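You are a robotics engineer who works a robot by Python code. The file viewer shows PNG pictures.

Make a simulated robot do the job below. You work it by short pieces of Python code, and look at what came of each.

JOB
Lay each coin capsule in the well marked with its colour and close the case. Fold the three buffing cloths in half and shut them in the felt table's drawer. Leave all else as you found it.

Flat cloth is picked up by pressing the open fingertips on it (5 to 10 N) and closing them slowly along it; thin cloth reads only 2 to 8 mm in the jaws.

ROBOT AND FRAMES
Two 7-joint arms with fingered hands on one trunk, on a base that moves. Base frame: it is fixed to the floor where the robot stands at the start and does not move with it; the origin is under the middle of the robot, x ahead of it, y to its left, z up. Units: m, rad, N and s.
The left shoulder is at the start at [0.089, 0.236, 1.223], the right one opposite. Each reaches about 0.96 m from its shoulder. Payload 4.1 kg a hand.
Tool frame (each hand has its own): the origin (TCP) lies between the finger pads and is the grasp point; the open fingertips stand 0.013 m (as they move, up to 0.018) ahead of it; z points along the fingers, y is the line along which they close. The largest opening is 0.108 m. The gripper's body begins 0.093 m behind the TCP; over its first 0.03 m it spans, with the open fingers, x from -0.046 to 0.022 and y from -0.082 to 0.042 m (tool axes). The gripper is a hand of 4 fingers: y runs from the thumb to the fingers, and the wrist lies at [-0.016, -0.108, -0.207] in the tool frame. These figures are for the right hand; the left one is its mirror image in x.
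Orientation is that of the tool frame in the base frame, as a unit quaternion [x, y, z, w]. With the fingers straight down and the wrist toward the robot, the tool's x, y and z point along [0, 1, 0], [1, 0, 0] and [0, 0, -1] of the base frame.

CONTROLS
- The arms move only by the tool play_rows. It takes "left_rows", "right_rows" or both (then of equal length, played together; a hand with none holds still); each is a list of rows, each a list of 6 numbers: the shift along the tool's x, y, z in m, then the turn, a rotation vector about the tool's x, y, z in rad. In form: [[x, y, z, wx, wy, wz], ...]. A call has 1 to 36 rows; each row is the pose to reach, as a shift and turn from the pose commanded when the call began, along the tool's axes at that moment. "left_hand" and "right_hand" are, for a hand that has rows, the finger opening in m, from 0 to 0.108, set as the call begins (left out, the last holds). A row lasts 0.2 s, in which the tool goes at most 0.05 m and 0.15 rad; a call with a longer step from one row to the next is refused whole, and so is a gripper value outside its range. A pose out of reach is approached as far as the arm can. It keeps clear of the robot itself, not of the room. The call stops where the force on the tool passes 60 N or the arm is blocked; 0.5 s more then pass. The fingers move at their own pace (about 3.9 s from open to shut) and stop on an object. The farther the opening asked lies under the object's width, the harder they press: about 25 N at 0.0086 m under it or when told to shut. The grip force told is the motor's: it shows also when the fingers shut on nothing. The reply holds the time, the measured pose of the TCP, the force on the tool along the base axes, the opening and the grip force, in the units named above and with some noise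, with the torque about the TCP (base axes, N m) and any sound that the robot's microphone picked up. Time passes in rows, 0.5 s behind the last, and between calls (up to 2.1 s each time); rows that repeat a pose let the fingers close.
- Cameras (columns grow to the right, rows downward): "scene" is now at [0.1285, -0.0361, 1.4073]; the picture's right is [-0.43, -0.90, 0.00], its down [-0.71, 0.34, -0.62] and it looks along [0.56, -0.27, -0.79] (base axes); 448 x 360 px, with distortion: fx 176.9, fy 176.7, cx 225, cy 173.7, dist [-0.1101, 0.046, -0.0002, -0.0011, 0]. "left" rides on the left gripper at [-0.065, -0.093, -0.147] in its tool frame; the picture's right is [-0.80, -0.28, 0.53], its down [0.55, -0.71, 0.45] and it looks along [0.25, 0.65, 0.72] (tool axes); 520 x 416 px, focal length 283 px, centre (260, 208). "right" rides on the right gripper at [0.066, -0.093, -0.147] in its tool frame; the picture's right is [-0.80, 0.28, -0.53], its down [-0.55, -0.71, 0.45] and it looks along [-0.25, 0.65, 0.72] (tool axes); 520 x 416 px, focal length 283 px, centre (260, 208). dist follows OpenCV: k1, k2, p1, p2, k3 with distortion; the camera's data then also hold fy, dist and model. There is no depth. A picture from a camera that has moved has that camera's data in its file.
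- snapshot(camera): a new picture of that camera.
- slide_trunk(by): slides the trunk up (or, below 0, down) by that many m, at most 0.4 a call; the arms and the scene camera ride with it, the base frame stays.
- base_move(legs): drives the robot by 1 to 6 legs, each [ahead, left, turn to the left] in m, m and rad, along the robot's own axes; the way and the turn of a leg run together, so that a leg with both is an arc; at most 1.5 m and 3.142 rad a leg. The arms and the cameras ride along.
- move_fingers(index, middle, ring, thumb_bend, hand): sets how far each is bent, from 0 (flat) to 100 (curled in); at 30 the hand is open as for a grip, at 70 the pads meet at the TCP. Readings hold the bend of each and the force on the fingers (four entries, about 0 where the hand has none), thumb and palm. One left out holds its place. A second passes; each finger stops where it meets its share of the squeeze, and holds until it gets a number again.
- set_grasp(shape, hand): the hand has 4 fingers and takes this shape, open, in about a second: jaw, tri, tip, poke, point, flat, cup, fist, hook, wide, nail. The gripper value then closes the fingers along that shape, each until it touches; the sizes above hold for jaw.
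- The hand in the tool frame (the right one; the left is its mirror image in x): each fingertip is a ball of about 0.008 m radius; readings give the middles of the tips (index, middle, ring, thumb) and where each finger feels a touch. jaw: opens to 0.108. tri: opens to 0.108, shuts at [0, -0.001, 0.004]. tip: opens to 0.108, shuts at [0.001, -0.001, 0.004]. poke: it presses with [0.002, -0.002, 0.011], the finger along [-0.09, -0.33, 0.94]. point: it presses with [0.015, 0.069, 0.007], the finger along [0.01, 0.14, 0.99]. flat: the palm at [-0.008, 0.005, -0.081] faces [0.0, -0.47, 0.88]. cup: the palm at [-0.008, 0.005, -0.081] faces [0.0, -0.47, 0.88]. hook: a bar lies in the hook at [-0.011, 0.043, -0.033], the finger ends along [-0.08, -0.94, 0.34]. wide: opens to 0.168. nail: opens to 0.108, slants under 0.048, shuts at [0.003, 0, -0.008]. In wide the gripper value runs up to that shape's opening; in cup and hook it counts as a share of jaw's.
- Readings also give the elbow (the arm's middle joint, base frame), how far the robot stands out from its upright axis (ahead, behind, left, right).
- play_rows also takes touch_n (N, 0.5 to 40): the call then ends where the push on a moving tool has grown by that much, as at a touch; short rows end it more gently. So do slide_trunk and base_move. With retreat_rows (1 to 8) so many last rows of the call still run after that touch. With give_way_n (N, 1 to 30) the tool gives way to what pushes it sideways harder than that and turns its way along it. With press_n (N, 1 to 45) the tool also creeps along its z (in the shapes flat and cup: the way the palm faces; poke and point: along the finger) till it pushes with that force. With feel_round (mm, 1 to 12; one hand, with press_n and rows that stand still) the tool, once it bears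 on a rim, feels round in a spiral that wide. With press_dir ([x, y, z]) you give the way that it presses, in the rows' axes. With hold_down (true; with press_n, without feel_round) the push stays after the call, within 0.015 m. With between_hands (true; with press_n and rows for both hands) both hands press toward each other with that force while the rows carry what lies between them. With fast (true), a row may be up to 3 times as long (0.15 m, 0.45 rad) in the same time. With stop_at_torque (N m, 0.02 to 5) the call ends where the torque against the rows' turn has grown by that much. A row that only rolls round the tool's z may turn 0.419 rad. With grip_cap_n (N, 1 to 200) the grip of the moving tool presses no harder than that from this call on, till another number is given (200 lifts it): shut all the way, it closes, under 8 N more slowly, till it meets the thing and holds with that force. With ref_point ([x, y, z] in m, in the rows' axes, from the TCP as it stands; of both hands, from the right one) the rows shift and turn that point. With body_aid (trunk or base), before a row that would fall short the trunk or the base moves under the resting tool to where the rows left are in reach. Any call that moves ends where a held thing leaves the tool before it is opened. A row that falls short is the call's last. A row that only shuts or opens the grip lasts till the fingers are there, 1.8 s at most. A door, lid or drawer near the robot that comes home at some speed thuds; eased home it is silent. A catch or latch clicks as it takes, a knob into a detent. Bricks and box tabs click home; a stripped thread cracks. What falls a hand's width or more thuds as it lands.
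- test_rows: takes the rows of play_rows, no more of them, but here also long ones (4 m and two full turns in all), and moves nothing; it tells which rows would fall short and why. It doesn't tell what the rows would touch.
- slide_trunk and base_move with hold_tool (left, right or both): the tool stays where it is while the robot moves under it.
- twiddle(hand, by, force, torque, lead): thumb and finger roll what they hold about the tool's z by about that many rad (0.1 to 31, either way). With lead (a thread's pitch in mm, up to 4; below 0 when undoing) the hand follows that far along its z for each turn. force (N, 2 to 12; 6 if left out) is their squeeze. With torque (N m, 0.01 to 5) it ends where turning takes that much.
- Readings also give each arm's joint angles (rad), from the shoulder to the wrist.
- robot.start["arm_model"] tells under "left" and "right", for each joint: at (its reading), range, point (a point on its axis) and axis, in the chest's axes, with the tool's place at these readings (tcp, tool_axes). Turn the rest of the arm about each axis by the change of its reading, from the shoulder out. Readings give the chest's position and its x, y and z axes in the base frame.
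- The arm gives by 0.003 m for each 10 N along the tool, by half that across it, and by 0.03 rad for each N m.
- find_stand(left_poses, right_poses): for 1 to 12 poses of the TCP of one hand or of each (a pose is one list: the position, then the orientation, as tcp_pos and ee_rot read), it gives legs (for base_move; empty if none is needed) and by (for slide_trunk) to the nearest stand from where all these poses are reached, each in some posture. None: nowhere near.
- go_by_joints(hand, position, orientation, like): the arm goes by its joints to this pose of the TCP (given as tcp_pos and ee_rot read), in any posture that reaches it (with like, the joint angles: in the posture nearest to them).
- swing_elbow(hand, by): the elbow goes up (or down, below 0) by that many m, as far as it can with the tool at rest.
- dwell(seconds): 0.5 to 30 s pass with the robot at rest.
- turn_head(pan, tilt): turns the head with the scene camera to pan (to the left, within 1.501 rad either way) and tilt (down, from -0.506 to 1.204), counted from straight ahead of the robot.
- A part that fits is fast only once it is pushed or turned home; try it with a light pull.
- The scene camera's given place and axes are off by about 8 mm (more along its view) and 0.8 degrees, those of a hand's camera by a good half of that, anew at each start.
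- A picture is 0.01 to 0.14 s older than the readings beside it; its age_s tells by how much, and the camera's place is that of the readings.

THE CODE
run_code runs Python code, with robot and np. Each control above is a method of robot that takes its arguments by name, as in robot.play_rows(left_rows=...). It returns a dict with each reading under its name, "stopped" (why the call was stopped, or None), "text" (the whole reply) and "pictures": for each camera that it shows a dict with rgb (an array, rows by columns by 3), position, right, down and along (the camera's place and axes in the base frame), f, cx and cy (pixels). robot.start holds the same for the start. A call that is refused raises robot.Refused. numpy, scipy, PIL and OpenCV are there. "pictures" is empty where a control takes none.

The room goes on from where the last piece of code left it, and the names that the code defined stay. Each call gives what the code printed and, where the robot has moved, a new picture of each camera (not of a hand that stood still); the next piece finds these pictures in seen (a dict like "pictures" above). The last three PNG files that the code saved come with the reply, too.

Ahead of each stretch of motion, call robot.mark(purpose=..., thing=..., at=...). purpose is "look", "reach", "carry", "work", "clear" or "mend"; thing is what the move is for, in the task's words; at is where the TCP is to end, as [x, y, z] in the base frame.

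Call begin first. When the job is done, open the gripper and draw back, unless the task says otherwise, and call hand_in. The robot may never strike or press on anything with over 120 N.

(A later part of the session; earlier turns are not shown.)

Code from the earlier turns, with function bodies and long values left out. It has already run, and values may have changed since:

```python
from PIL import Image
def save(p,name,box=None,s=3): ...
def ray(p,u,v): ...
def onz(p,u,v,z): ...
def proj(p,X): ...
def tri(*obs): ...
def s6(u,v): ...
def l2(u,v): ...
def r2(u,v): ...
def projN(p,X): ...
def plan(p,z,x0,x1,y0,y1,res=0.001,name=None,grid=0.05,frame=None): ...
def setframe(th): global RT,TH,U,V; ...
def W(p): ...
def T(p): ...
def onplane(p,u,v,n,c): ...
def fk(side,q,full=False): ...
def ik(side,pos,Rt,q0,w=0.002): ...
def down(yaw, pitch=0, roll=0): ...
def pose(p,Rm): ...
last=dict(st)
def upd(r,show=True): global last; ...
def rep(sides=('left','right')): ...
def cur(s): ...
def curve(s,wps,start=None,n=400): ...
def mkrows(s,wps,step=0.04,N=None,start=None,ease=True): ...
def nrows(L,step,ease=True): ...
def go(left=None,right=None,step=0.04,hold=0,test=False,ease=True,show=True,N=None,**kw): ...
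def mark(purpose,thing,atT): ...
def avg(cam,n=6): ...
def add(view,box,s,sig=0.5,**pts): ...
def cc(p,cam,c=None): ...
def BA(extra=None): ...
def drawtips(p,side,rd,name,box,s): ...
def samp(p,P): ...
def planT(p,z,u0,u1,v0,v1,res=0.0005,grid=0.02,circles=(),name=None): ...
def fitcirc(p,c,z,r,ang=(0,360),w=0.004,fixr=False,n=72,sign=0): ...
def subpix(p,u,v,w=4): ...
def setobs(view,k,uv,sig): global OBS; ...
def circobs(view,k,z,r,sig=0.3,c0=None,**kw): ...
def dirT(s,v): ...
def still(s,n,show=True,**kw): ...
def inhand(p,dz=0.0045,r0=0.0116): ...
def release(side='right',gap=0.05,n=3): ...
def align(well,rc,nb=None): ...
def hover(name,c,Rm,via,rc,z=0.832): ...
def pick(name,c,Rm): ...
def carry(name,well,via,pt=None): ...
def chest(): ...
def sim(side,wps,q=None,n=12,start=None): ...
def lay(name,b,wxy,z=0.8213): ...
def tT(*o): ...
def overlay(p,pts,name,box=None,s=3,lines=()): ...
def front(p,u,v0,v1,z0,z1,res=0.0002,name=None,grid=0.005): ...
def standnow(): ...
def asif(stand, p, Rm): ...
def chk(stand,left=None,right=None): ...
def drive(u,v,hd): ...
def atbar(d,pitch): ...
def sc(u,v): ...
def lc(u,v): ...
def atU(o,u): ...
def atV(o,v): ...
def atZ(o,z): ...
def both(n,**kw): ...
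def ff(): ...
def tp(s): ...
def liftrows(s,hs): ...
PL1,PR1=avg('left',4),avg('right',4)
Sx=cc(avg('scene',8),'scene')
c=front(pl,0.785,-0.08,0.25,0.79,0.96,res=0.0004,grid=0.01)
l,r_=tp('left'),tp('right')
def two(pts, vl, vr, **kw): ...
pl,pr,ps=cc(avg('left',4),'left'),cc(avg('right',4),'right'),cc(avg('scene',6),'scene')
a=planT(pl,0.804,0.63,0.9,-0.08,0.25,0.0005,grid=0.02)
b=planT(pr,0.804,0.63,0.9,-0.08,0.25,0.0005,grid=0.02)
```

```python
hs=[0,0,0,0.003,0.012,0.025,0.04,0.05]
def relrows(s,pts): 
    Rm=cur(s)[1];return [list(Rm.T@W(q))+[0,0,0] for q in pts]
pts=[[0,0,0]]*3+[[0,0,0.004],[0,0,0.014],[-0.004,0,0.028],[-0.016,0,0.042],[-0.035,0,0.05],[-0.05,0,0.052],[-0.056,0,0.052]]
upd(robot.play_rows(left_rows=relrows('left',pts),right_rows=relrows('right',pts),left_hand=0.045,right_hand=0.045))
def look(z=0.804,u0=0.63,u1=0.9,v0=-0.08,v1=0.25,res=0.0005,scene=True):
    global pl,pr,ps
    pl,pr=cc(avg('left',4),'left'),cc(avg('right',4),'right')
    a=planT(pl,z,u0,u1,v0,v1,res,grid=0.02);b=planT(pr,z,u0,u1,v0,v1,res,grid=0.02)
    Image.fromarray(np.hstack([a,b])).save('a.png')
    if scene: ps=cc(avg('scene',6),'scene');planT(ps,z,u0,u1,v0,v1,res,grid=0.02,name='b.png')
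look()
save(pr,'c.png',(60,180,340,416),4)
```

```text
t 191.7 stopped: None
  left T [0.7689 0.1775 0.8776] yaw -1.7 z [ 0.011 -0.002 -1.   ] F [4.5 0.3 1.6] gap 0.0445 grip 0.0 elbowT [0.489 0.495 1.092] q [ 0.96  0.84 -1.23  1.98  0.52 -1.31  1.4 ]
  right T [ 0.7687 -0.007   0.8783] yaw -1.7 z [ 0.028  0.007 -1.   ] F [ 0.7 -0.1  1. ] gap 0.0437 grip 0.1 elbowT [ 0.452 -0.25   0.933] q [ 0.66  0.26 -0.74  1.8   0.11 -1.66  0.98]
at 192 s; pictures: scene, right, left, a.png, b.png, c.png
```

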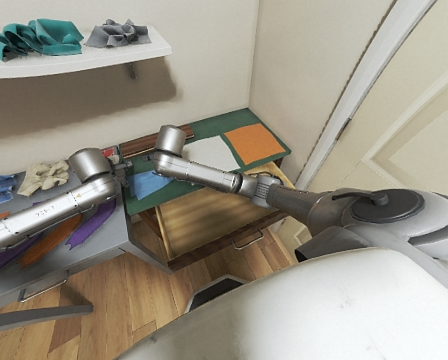

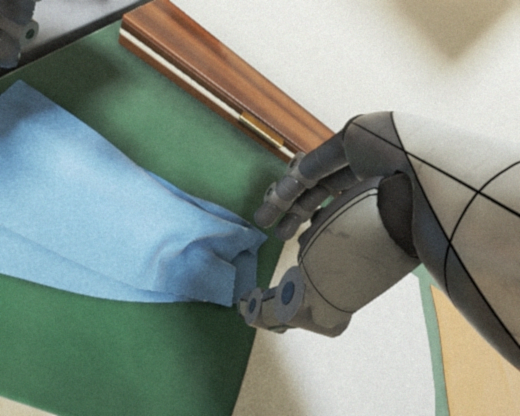

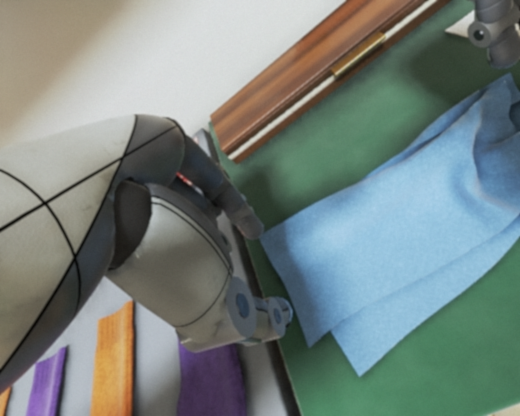

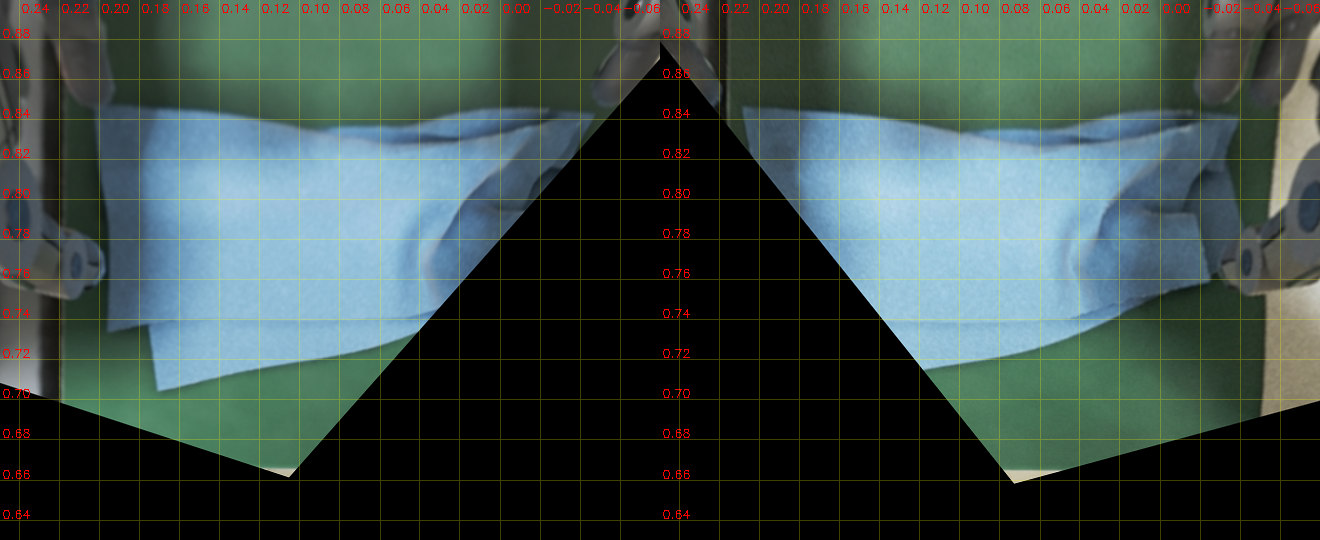

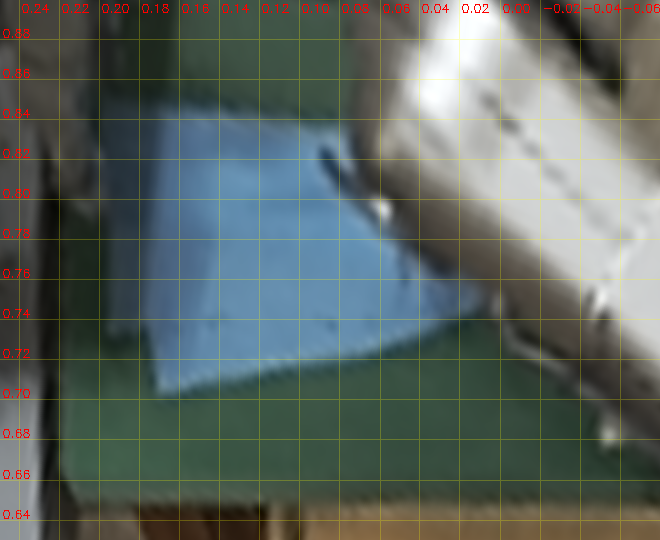

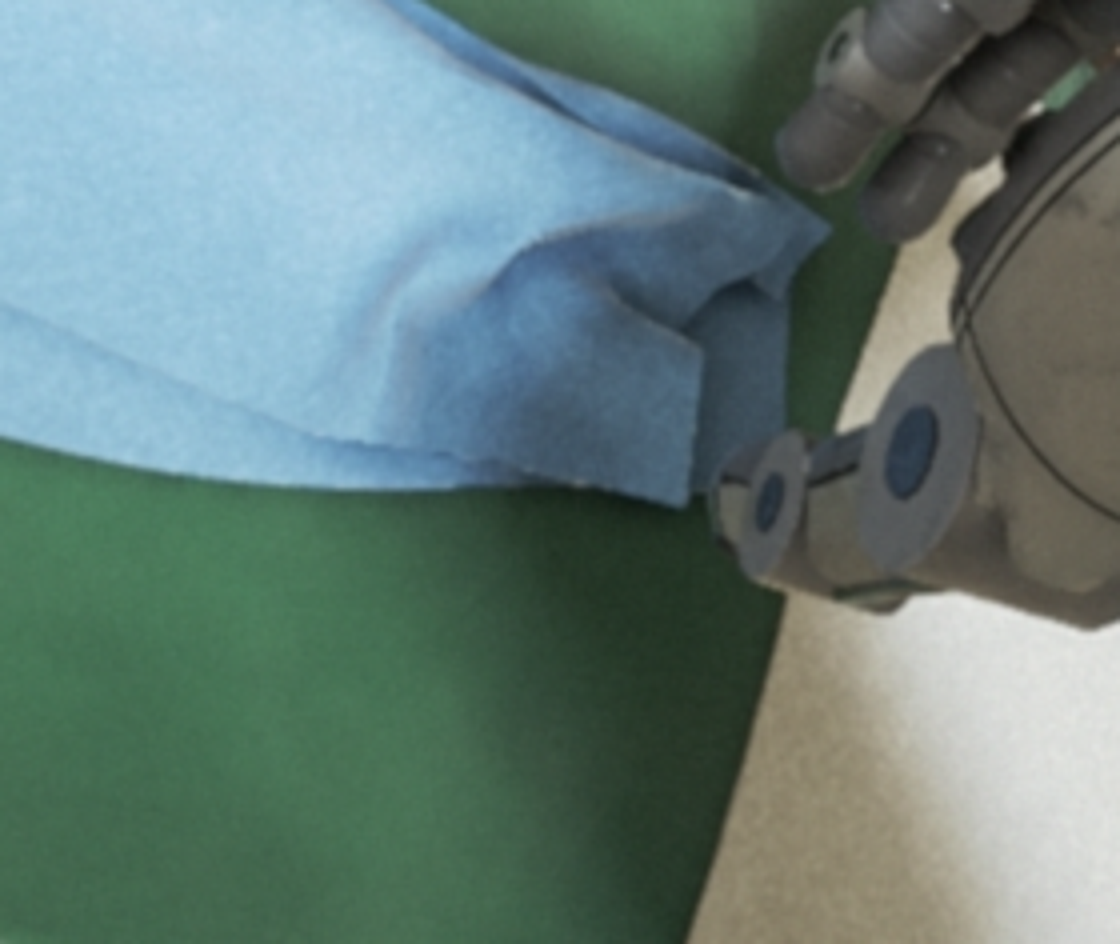

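```python
mark('mend','blue buffing cloth corners',[0.786,-0.010,0.813])
upd(robot.set_grasp(shape='tip',hand='right'),False)
Lq=np.array([0.766,0.1895,0]);Rq=np.array([0.786,-0.009,0])
YL,YR=1,0
go(left=[(W(Lq+[0,0,0.845]),down(YL,0.4))],right=[(W(Rq+[0,0,0.845]),down(YR,0.6))],N=5,hold=5,left_hand=0.04,right_hand=0.04,grip_cap_n=5,show=False);print(last['left_finger_gap'],last['right_finger_gap'])
go(left=[(W(Lq+[0,0,0.8165]),down(YL,0.4))],right=[(W(Rq+[0,0,0.818]),down(YR,0.6))],step=0.018,show=False)
both(6,press_n=5);rep();ff()
both(10,press_n=5,left_hand=0.0,right_hand=0.0,grip_cap_n=5);rep();ff()
hs=[0.002,0.004,0.008,0.014,0.022,0.03,0.035]
upd(robot.play_rows(left_rows=liftrows('left',hs),right_rows=liftrows('right',hs)));ff()
save(avg('right',3),'a.png',(100,170,350,416),4);save(avg('left',3),'b.png',(170,170,420,416),4);save(avg('scene',4),'c.png',(100,120,220,240),8)
```

```text
0.0407 0.04
t 197.9 stopped: None
  left T [0.7661 0.1895 0.8138] yaw 0.9 z [ 0.013  0.002 -1.   ] F [3.4 0.5 4.6] gap 0.041 grip 0.0 elbowT [0.474 0.491 1.057] q [ 0.87  0.8  -1.28  1.88  0.4  -1.24  1.44]
  right T [ 0.7864 -0.0088  0.8153] yaw 0.0 z [ 0.014  0.001 -1.   ] F [0.1 0.8 4.5] gap 0.0407 grip 0.1 elbowT [ 0.441 -0.255  0.925] q [ 0.64  0.27 -0.78  1.65  0.11 -1.47  0.97]
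   left fingers [0.0, 0.0, 0.0, 0.1, 0.1, 0.1] tips [[-0.001, 0.0285, 0.0044], [0.0089, -0.004, -0.0501], [0.0027, -0.0273, 0.0032]]
   right fingers [0.0, 0.0, 0.1, 0.0, 0.1, 0.0] tips [[0.0001, 0.0275, 0.0034], [-0.0088, -0.0044, -0.0507], [-0.0021, -0.0289, 0.0026]]
t 202.2 stopped: None
  left T [0.7668 0.19   0.8139] yaw 0.9 z [ 0.011  0.004 -1.   ] F [ 3.4 -0.6  4.8] gap 0.0 grip 4.8 elbowT [0.474 0.491 1.057] q [ 0.87  0.8  -1.27  1.88  0.4  -1.24  1.44]
  right T [ 0.7856 -0.0094  0.8154] yaw 0.0 z [ 0.01   0.002 -1.   ] F [-1.8  0.   3.7] gap 0.0 grip 4.7 elbowT [ 0.442 -0.255  0.925] q [ 0.64  0.27 -0.78  1.65  0.12 -1.48  0.96]
   left fingers [0.0, 0.1, 0.1, 0.0, 0.0, 0.1] tips [[-0.0008, 0.0094, 0.0042], [0.0098, -0.0034, -0.0617], [-0.0022, -0.0003, 0.0028]]
   right fingers [0.0, 0.1, 0.1, 0.0, 0.0, 0.0] tips [[0.0018, 0.0039, 0.0051], [-0.01, -0.0034, -0.0617], [-0.0002, -0.0123, 0.0048]]
t 204.1 stopped: None
  left T [0.766  0.1898 0.8464] yaw 0.9 z [ 0.008  0.004 -1.   ] F [ 2.   0.8 -2. ] gap 0.0 grip 3.0 elbowT [0.479 0.495 1.073] q [ 0.9   0.83 -1.24  1.94  0.46 -1.3   1.43]
  right T [ 0.7862 -0.0093  0.8493] yaw 0.0 z [ 0.01   0.002 -1.   ] F [-0.4 -1.1 -1.1] gap 0.0 grip 4.9 elbowT [ 0.452 -0.253  0.933] q [ 0.67  0.27 -0.75  1.71  0.14 -1.56  0.95]
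   left fingers [0.0, 0.0, 0.0, 0.0, 0.0, 0.0] tips [[-0.0008, 0.0094, 0.0042], [0.009, -0.0042, -0.0593], [-0.0018, -0.0034, 0.0033]]
   right fingers [0.0, 0.0, 0.0, 0.0, 0.1, 0.0] tips [[0.0018, 0.0045, 0.0042], [-0.01, -0.0034, -0.0617], [0.0006, -0.0109, 0.0047]]
at 204 s; pictures: scene, right, left, a.png, b.png, c.png
```

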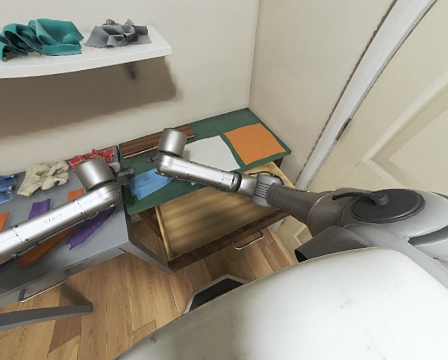

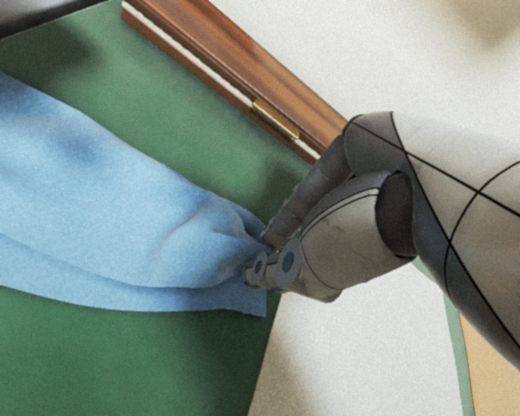

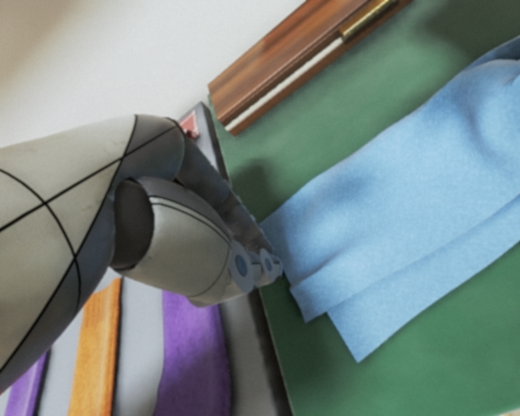

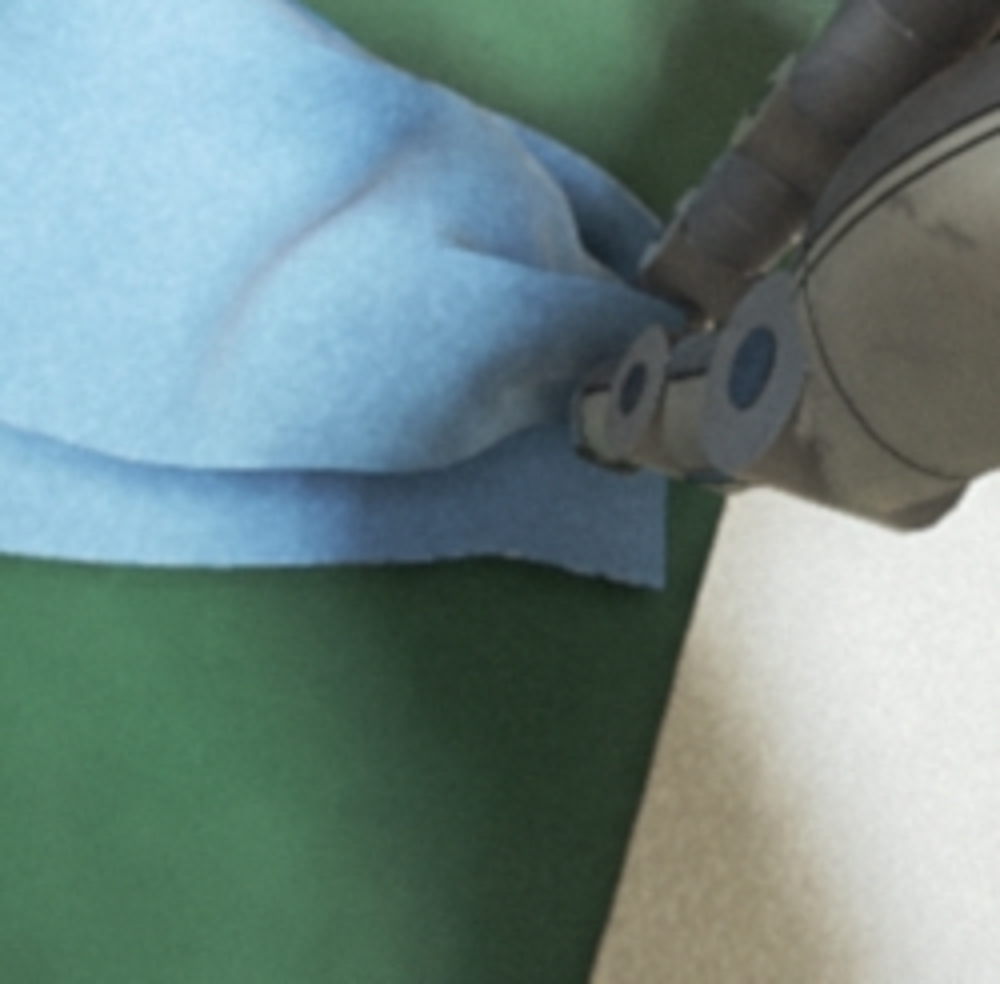

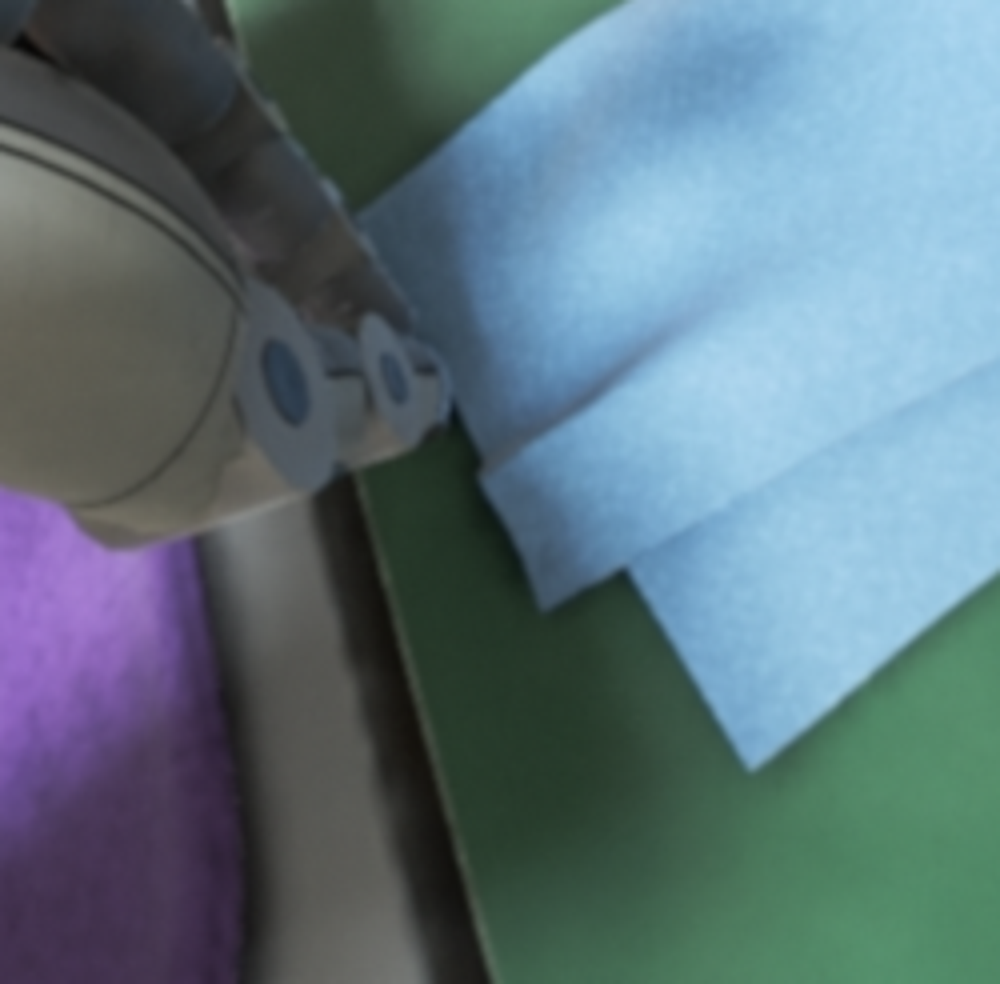

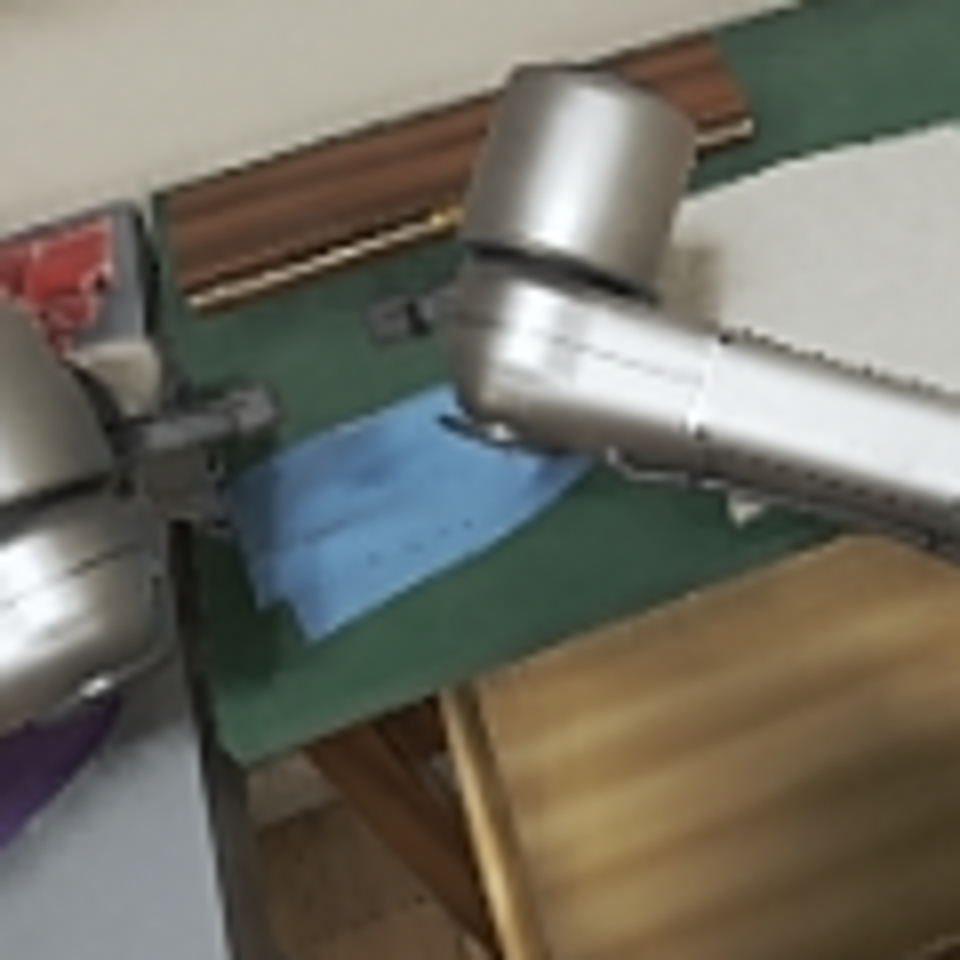

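```python
look(scene=False,u0=0.68,u1=0.88,res=0.0005)
save(pl,'c.png',(240,200,380,370),6)
```

```text
at 204 s; pictures: a.png, c.png
```

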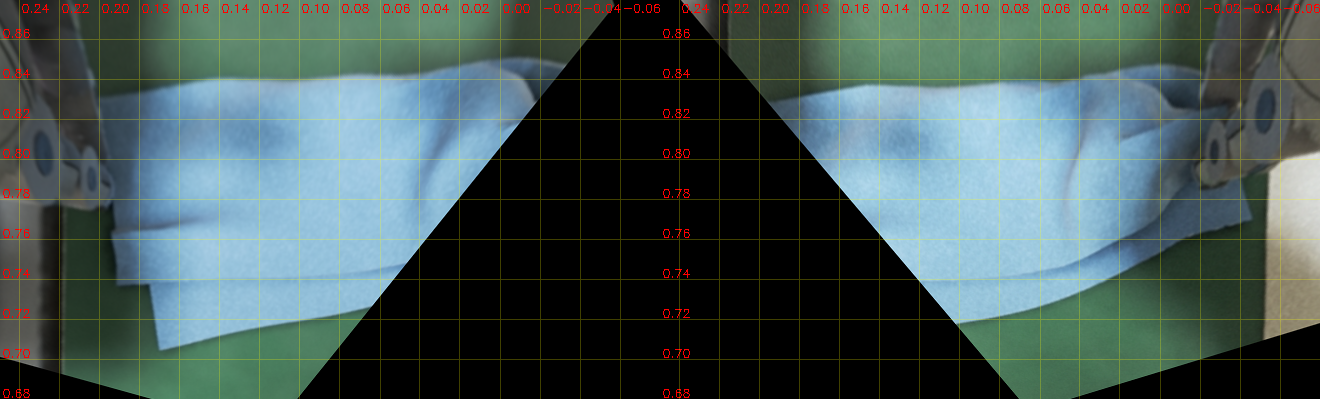

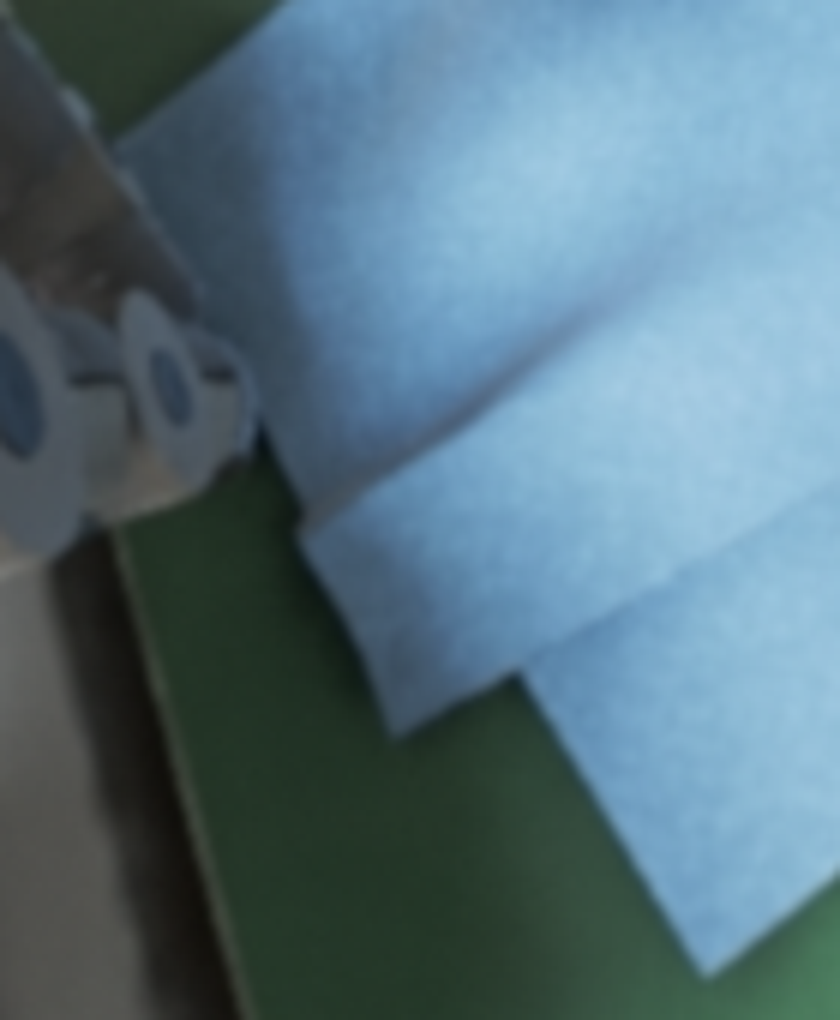

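```python
Lq=np.array([0.775,0.1825,0])
go(left=[(W(Lq+[0,0,0.842]),down(YL,0.2))],N=3,hold=7,left_hand=0.05,show=False);print(last['left_finger_gap'])
go(left=[(W(Lq+[0,0,0.816]),down(YL,0.2))],step=0.018,show=False)
still('left',5,press_n=7,show=False);rep(['left']);ff()
still('left',10,press_n=7,left_hand=0.0,grip_cap_n=5,show=False);rep(['left']);ff()
save(avg('left',3),'a.png',(190,170,400,380),5)
upd(robot.play_rows(left_rows=liftrows('left',hs)));ff()
save(avg('left',3),'b.png',(190,170,400,380),5)
```

```text
0.0513
t 208.7 stopped: None
  left T [0.7749 0.1819 0.8154] yaw 0.9 z [ 0.003 -0.003 -1.   ] F [2.  0.4 5.5] gap 0.049 grip 0.1 elbowT [0.48  0.482 1.057] q [ 0.89  0.78 -1.27  1.85  0.42 -1.24  1.43]
   left fingers [0.0, 0.0, 0.0, 0.1, 0.1, 0.1] tips [[-0.0006, 0.0318, 0.0048], [0.0098, -0.0043, -0.0513], [0.003, -0.0336, 0.0025]]
   right fingers [0.0, 0.0, 0.1, 0.0, 0.1, 0.0] tips [[0.0018, 0.0045, 0.0042], [-0.01, -0.0034, -0.0617], [0.0006, -0.0109, 0.0047]]
t 213.7 stopped: None
  left T [0.776  0.1816 0.8137] yaw 0.9 z [ 0.003 -0.003 -1.   ] F [0.3 1.8 6.5] gap 0.013 grip 5.3 elbowT [0.481 0.481 1.056] q [ 0.88  0.78 -1.27  1.85  0.42 -1.24  1.43]
   left fingers [0.0, 0.0, 0.0, 0.0, 0.1, 0.1] tips [[-0.0002, 0.0228, 0.0031], [0.0091, -0.0028, -0.061], [-0.0031, 0.0051, 0.0019]]
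   right fingers [0.0, 0.0, 0.1, 0.1, 0.0, 0.0] tips [[0.0018, 0.0045, 0.0042], [-0.01, -0.0034, -0.0617], [0.0006, -0.0109, 0.0047]]
t 215.6 stopped: None
  left T [0.7753 0.1817 0.8456] yaw 0.9 z [-0.004 -0.002 -1.   ] F [ 2.   1.2 -0.9] gap 0.0094 grip 5.0 elbowT [0.486 0.486 1.072] q [ 0.92  0.8  -1.24  1.9   0.48 -1.29  1.41]
  right T [ 0.7863 -0.0097  0.849 ] yaw 0.0 z [ 0.01   0.002 -1.   ] F [-0.6 -1.  -0.7] gap 0.0 grip 5.0 elbowT [ 0.452 -0.253  0.933] q [ 0.67  0.27 -0.75  1.71  0.14 -1.56  0.95]
   left fingers [0.0, 0.1, 0.0, 0.0, 0.0, 0.0] tips [[-0.0008, 0.0209, 0.0032], [0.0091, -0.0028, -0.061], [-0.0034, 0.0063, 0.001]]
   right fingers [0.0, 0.1, 0.0, 0.0, 0.0, 0.0] tips [[0.0018, 0.0045, 0.0042], [-0.01, -0.0034, -0.0617], [0.0006, -0.0109, 0.0047]]
at 216 s; pictures: scene, left, a.png, b.png
```

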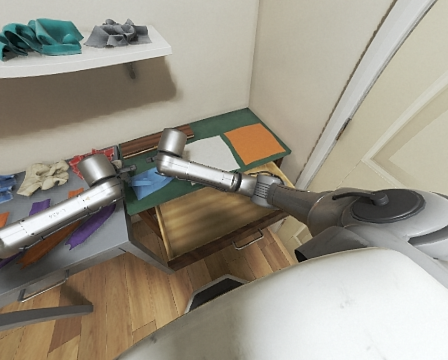

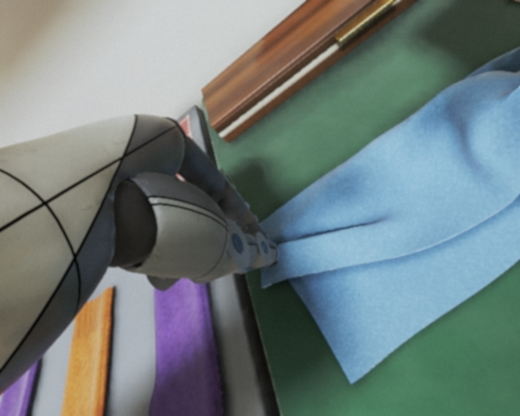

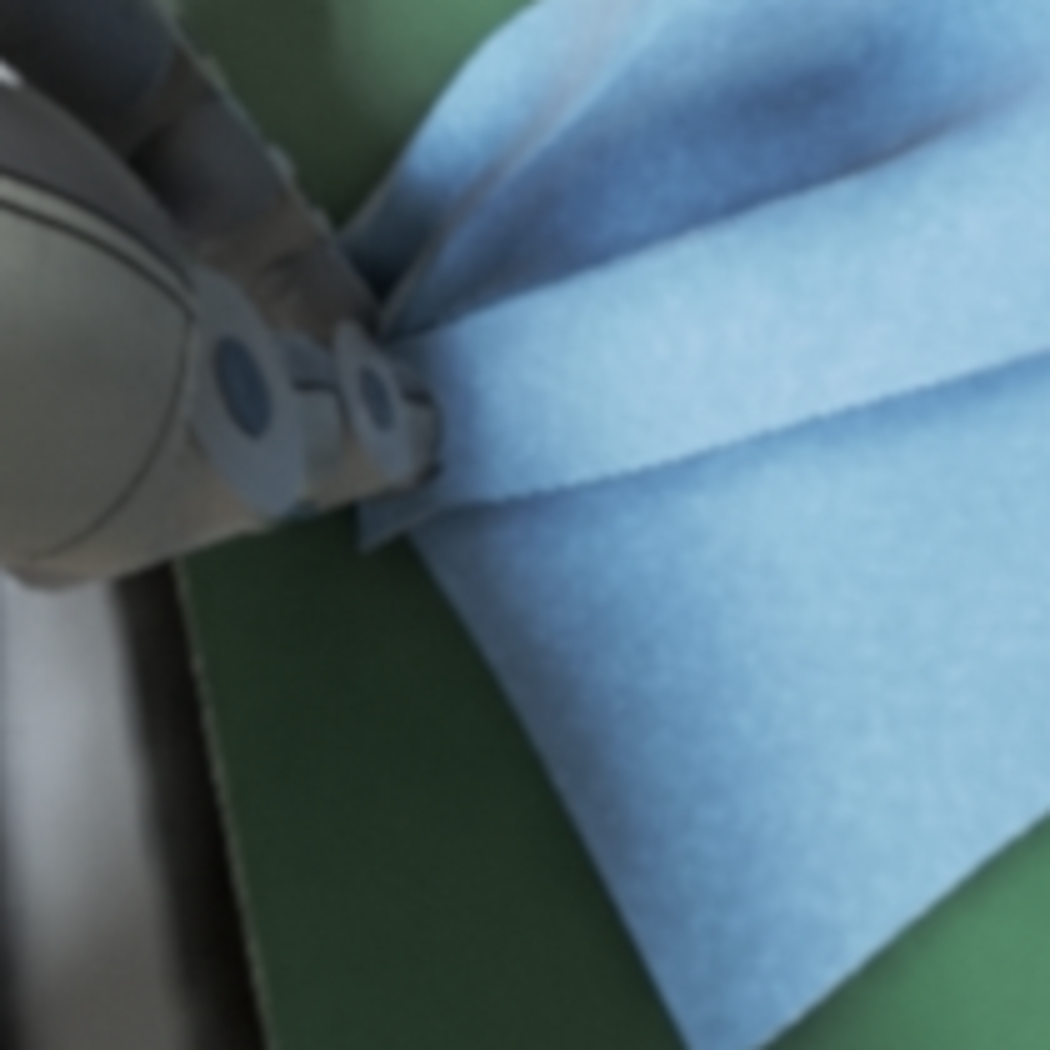

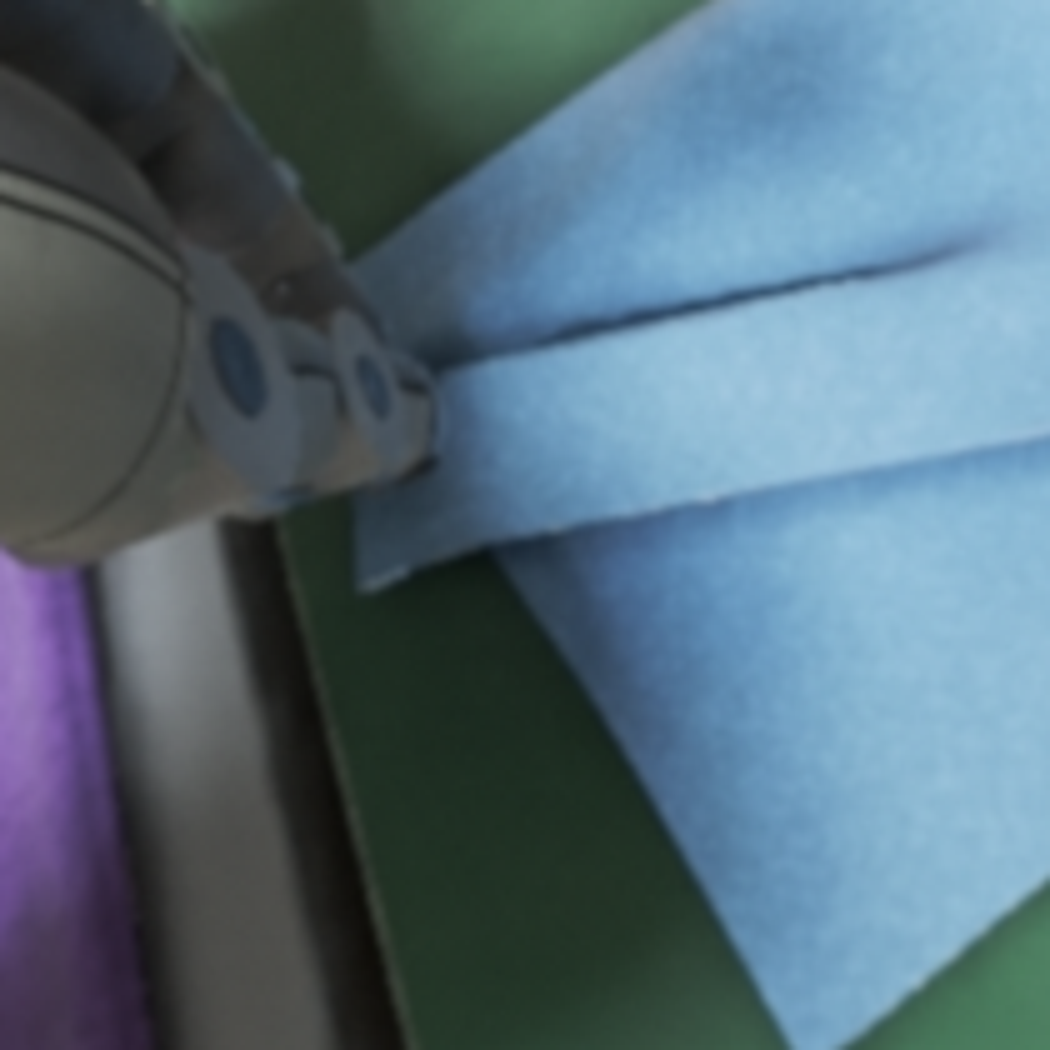

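```python
mark('carry','blue buffing cloth',[0.70,-0.01,1.05])
l,r_=tp('left'),tp('right')
go(left=[(W([0.772,l[1],0.885]),None),(W([0.745,l[1],0.945]),None)],right=[(W([0.789,r_[1],0.885]),None),(W([0.762,r_[1],0.945]),None)],step=0.02,show=False);rep()
if last['stopped'] is None:
    upd(robot.slide_trunk(by=0.12));ff()
    Sx=cc(avg('scene',6),'scene');pl,pr=cc(avg('left',3),'left'),cc(avg('right',3),'right')
    a=front(Sx,0.76,-0.08,0.25,0.79,1.09,res=0.0006,grid=0.02);b=front(pr,0.76,-0.08,0.25,0.79,1.09,res=0.0006,grid=0.02);c=front(pl,0.76,-0.08,0.25,0.79,1.09,res=0.0006,grid=0.02)
    Image.fromarray(np.hstack([a,b,c])).save('a.png')
```

```text
t 216.3 stopped: stopped in row 2 (left hand): the held thing left the tool; the commanded pose is now the measured one
  left T [0.7745 0.1823 0.8551] yaw 0.9 z [-0.004 -0.002 -1.   ] F [ 1.8 -0.2 -1.3] gap 0.0079 grip 0.1 elbowT [0.487 0.488 1.076] q [ 0.93  0.81 -1.23  1.92  0.5  -1.31  1.41]
  right T [ 0.7877 -0.0088  0.8583] yaw 0.0 z [ 0.008  0.001 -1.   ] F [-0.6  0.3 -0.4] gap 0.0 grip 4.8 elbowT [ 0.456 -0.252  0.937] q [ 0.68  0.27 -0.74  1.71  0.15 -1.57  0.94]
at 216 s; pictures: scene, right, left
```

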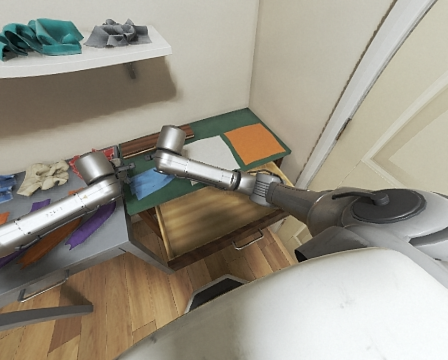

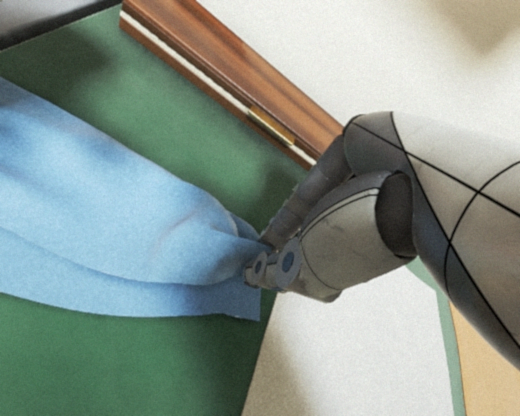

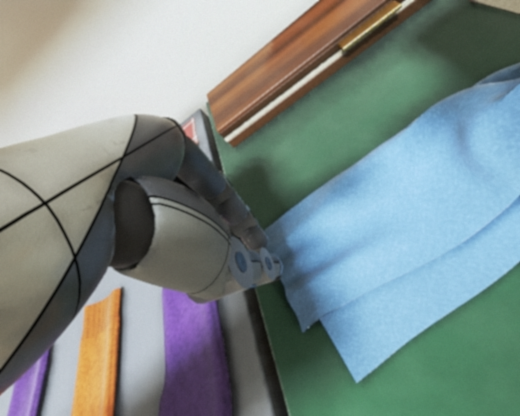

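```python
ff();print(last['text'])
look(scene=False,u0=0.68,u1=0.88,res=0.0005)
save(pl,'c.png',(240,200,380,390),5)
```

```text
left fingers [0.1, 0.0, 0.0, 0.0, 0.1, 0.0] tips [[-0.0003, 0.0188, 0.0043], [0.0094, -0.0053, -0.052], [-0.0015, -0.0031, 0.0034]]
   right fingers [0.0, 0.0, 0.1, 0.0, 0.2, 0.0] tips [[0.0018, 0.0045, 0.0042], [-0.01, -0.0034, -0.0617], [0.0006, -0.0109, 0.0047]]
time: 216.3
left_tcp_pos: [0.7927, 0.0686, 0.8551]
left_ee_rot: [0.751, 0.66, -0.002, -0.001]
left_contact_force: [1.7, -0.5, -1.3]
left_moment: [-0.22, 0.14, 0.21]
left_finger_gap: 0.0079
left_grasp_force: 0.1
left_shape: tip
left_bend: [61.0, 93.0, 95.0, 70.0]
left_finger forces: [0.1, 0.0, 0.0, 0.0, 0.1, 0.0]
left_fingertips: [[-0.0003, 0.0188, 0.0043], [0.0094, -0.0053, -0.052], [0.0272, -0.0082, -0.0594], [-0.0015, -0.0031, 0.0034]]
left_joint angles: [0.929, 0.812, -1.225, 1.923, 0.497, -1.309, 1.407]
left_elbow: [0.552, 0.413, 1.076]
right_tcp_pos: [0.7782, -0.1224, 0.8583]
right_ee_rot: [0.756, 0.654, 0.003, 0.003]
right_contact_force: [-0.5, 0.4, -0.4]
right_moment: [-0.14, -0.24, 0.01]
right_finger_gap: 0.0
right_grasp_force: 4.8
right_shape: tip
right_bend: [69.0, 100.0, 100.0, 70.0]
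right_finger forces: [0.0, 0.0, 0.1, 0.0, 0.2, 0.0]
right_fingertips: [[0.0018, 0.0045, 0.0042], [-0.01, -0.0034, -0.0617], [-0.0268, -0.0057, -0.0692], [0.0006, -0.0109, 0.0047]]
right_joint angles: [0.681, 0.267, -0.742, 1.714, 0.148, -1.574, 0.941]
right_elbow: [0.415, -0.315, 0.937]
left joints allow a turn about the tool's z of: [4.014, -0.698]
right joints allow a turn about the tool's z of: [0.524, -2.793]
trunk travel left (down, up): [-0.718, 0.222]
robot x, y, heading: [0.1201, 0.0189, -0.146]
stands out: [0.72, 0.29, 0.52, 0.36]
chest position: [0.1237, 0.0207, 1.2115]
chest axes: [[0.9896, -0.144, -0.0043], [0.144, 0.9896, -0.0008], [0.0044, 0.0001, 1.0]]
head pan, tilt: [-0.45, 0.901]
stopped in row 2 (left hand): the held thing left the tool; the commanded pose is now the measured one
at 217 s; pictures: a.png, c.png
```

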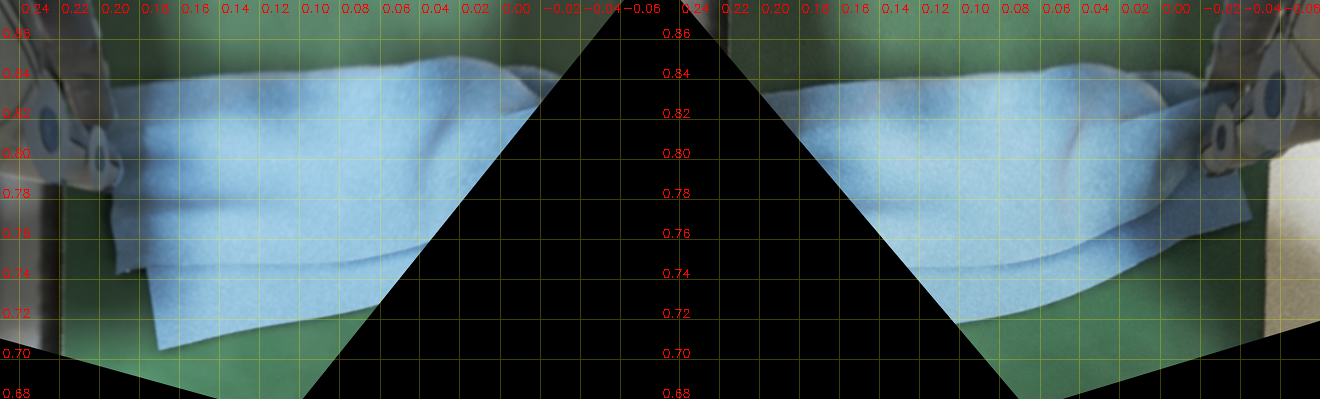

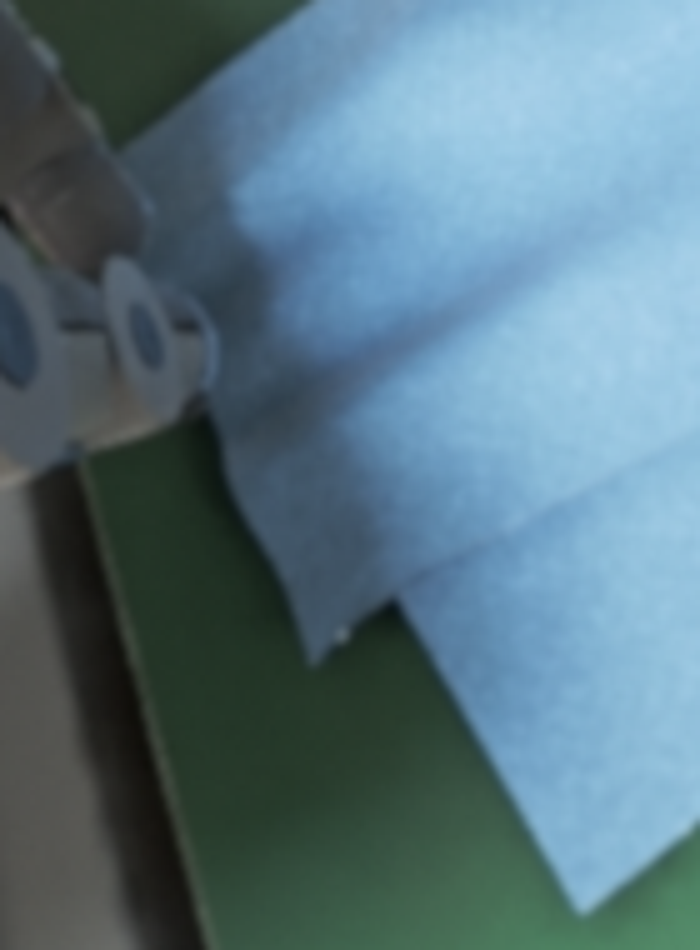

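```python
mark('mend','blue buffing cloth corner',[0.7835,0.181,0.814])
Lq=np.array([0.7835,0.181,0])
go(left=[(W(Lq+[0,0,0.842]),down(YL,1.2))],N=3,hold=7,left_hand=0.055,grip_cap_n=20,show=False);print(last['left_finger_gap'])
go(left=[(W(Lq+[0,0,0.816]),down(YL,1.2))],step=0.018,show=False)
still('left',5,press_n=6,show=False);rep(['left']);ff()
still('left',9,press_n=6,left_hand=0.008,show=False);rep(['left']);ff()
save(avg('left',3),'a.png',(190,170,400,380),5)
still('left',4,left_hand=0.0,grip_cap_n=6,show=False);rep(['left']);ff()
save(avg('left',3),'b.png',(190,170,400,380),5)
```

```text
0.0524
t 221.1 stopped: None
  left T [0.7839 0.181  0.8138] yaw 0.9 z [ 0.018  0.    -1.   ] F [1.6 0.6 4.1] gap 0.0527 grip 0.1 elbowT [0.48  0.477 1.051] q [ 0.87  0.76 -1.25  1.82  0.4  -1.23  1.41]
   left fingers [0.0, 0.1, 0.0, 0.0, 0.1, 0.1] tips [[-0.0003, 0.0356, 0.0041], [0.0094, -0.0042, -0.0511], [0.0028, -0.0352, 0.0032]]
   right fingers [0.0, 0.0, 0.1, 0.1, 0.0, 0.1] tips [[0.0018, 0.0045, 0.0042], [-0.01, -0.0034, -0.0617], [0.0006, -0.0109, 0.0047]]
t 224.2 stopped: None
  left T [0.7843 0.1808 0.8141] yaw 0.8 z [ 0.021  0.    -1.   ] F [2.7 0.4 7.6] gap 0.0061 grip 1.1 elbowT [0.48  0.477 1.051] q [ 0.87  0.76 -1.25  1.82  0.4  -1.23  1.41]
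   left fingers [0.1, 0.1, 0.0, 0.0, 0.0, 0.1] tips [[-0.0009, 0.0084, 0.0036], [0.0094, -0.0044, -0.0598], [-0.0005, -0.0123, 0.0031]]
   right fingers [0.0, 0.1, 0.0, 0.1, 0.1, 0.0] tips [[0.0018, 0.0045, 0.0042], [-0.01, -0.0034, -0.0617], [0.0006, -0.0109, 0.0047]]
t 225.5 stopped: None
  left T [0.7843 0.1809 0.8142] yaw 0.8 z [ 0.021  0.    -1.   ] F [2.8 0.5 7.2] gap 0.0052 grip 6.3 elbowT [0.48  0.477 1.051] q [ 0.87  0.76 -1.25  1.82  0.4  -1.23  1.41]
   left fingers [0.1, 0.1, 0.0, 0.0, 0.0, 0.0] tips [[-0.0009, 0.0084, 0.0036], [0.0088, -0.0031, -0.0628], [0.0005, -0.0118, 0.0038]]
   right fingers [0.1, 0.0, 0.0, 0.1, 0.0, 0.0] tips [[0.0018, 0.0045, 0.0042], [-0.01, -0.0034, -0.0617], [0.0006, -0.0109, 0.0047]]
at 226 s; pictures: scene, left, a.png, b.png
```

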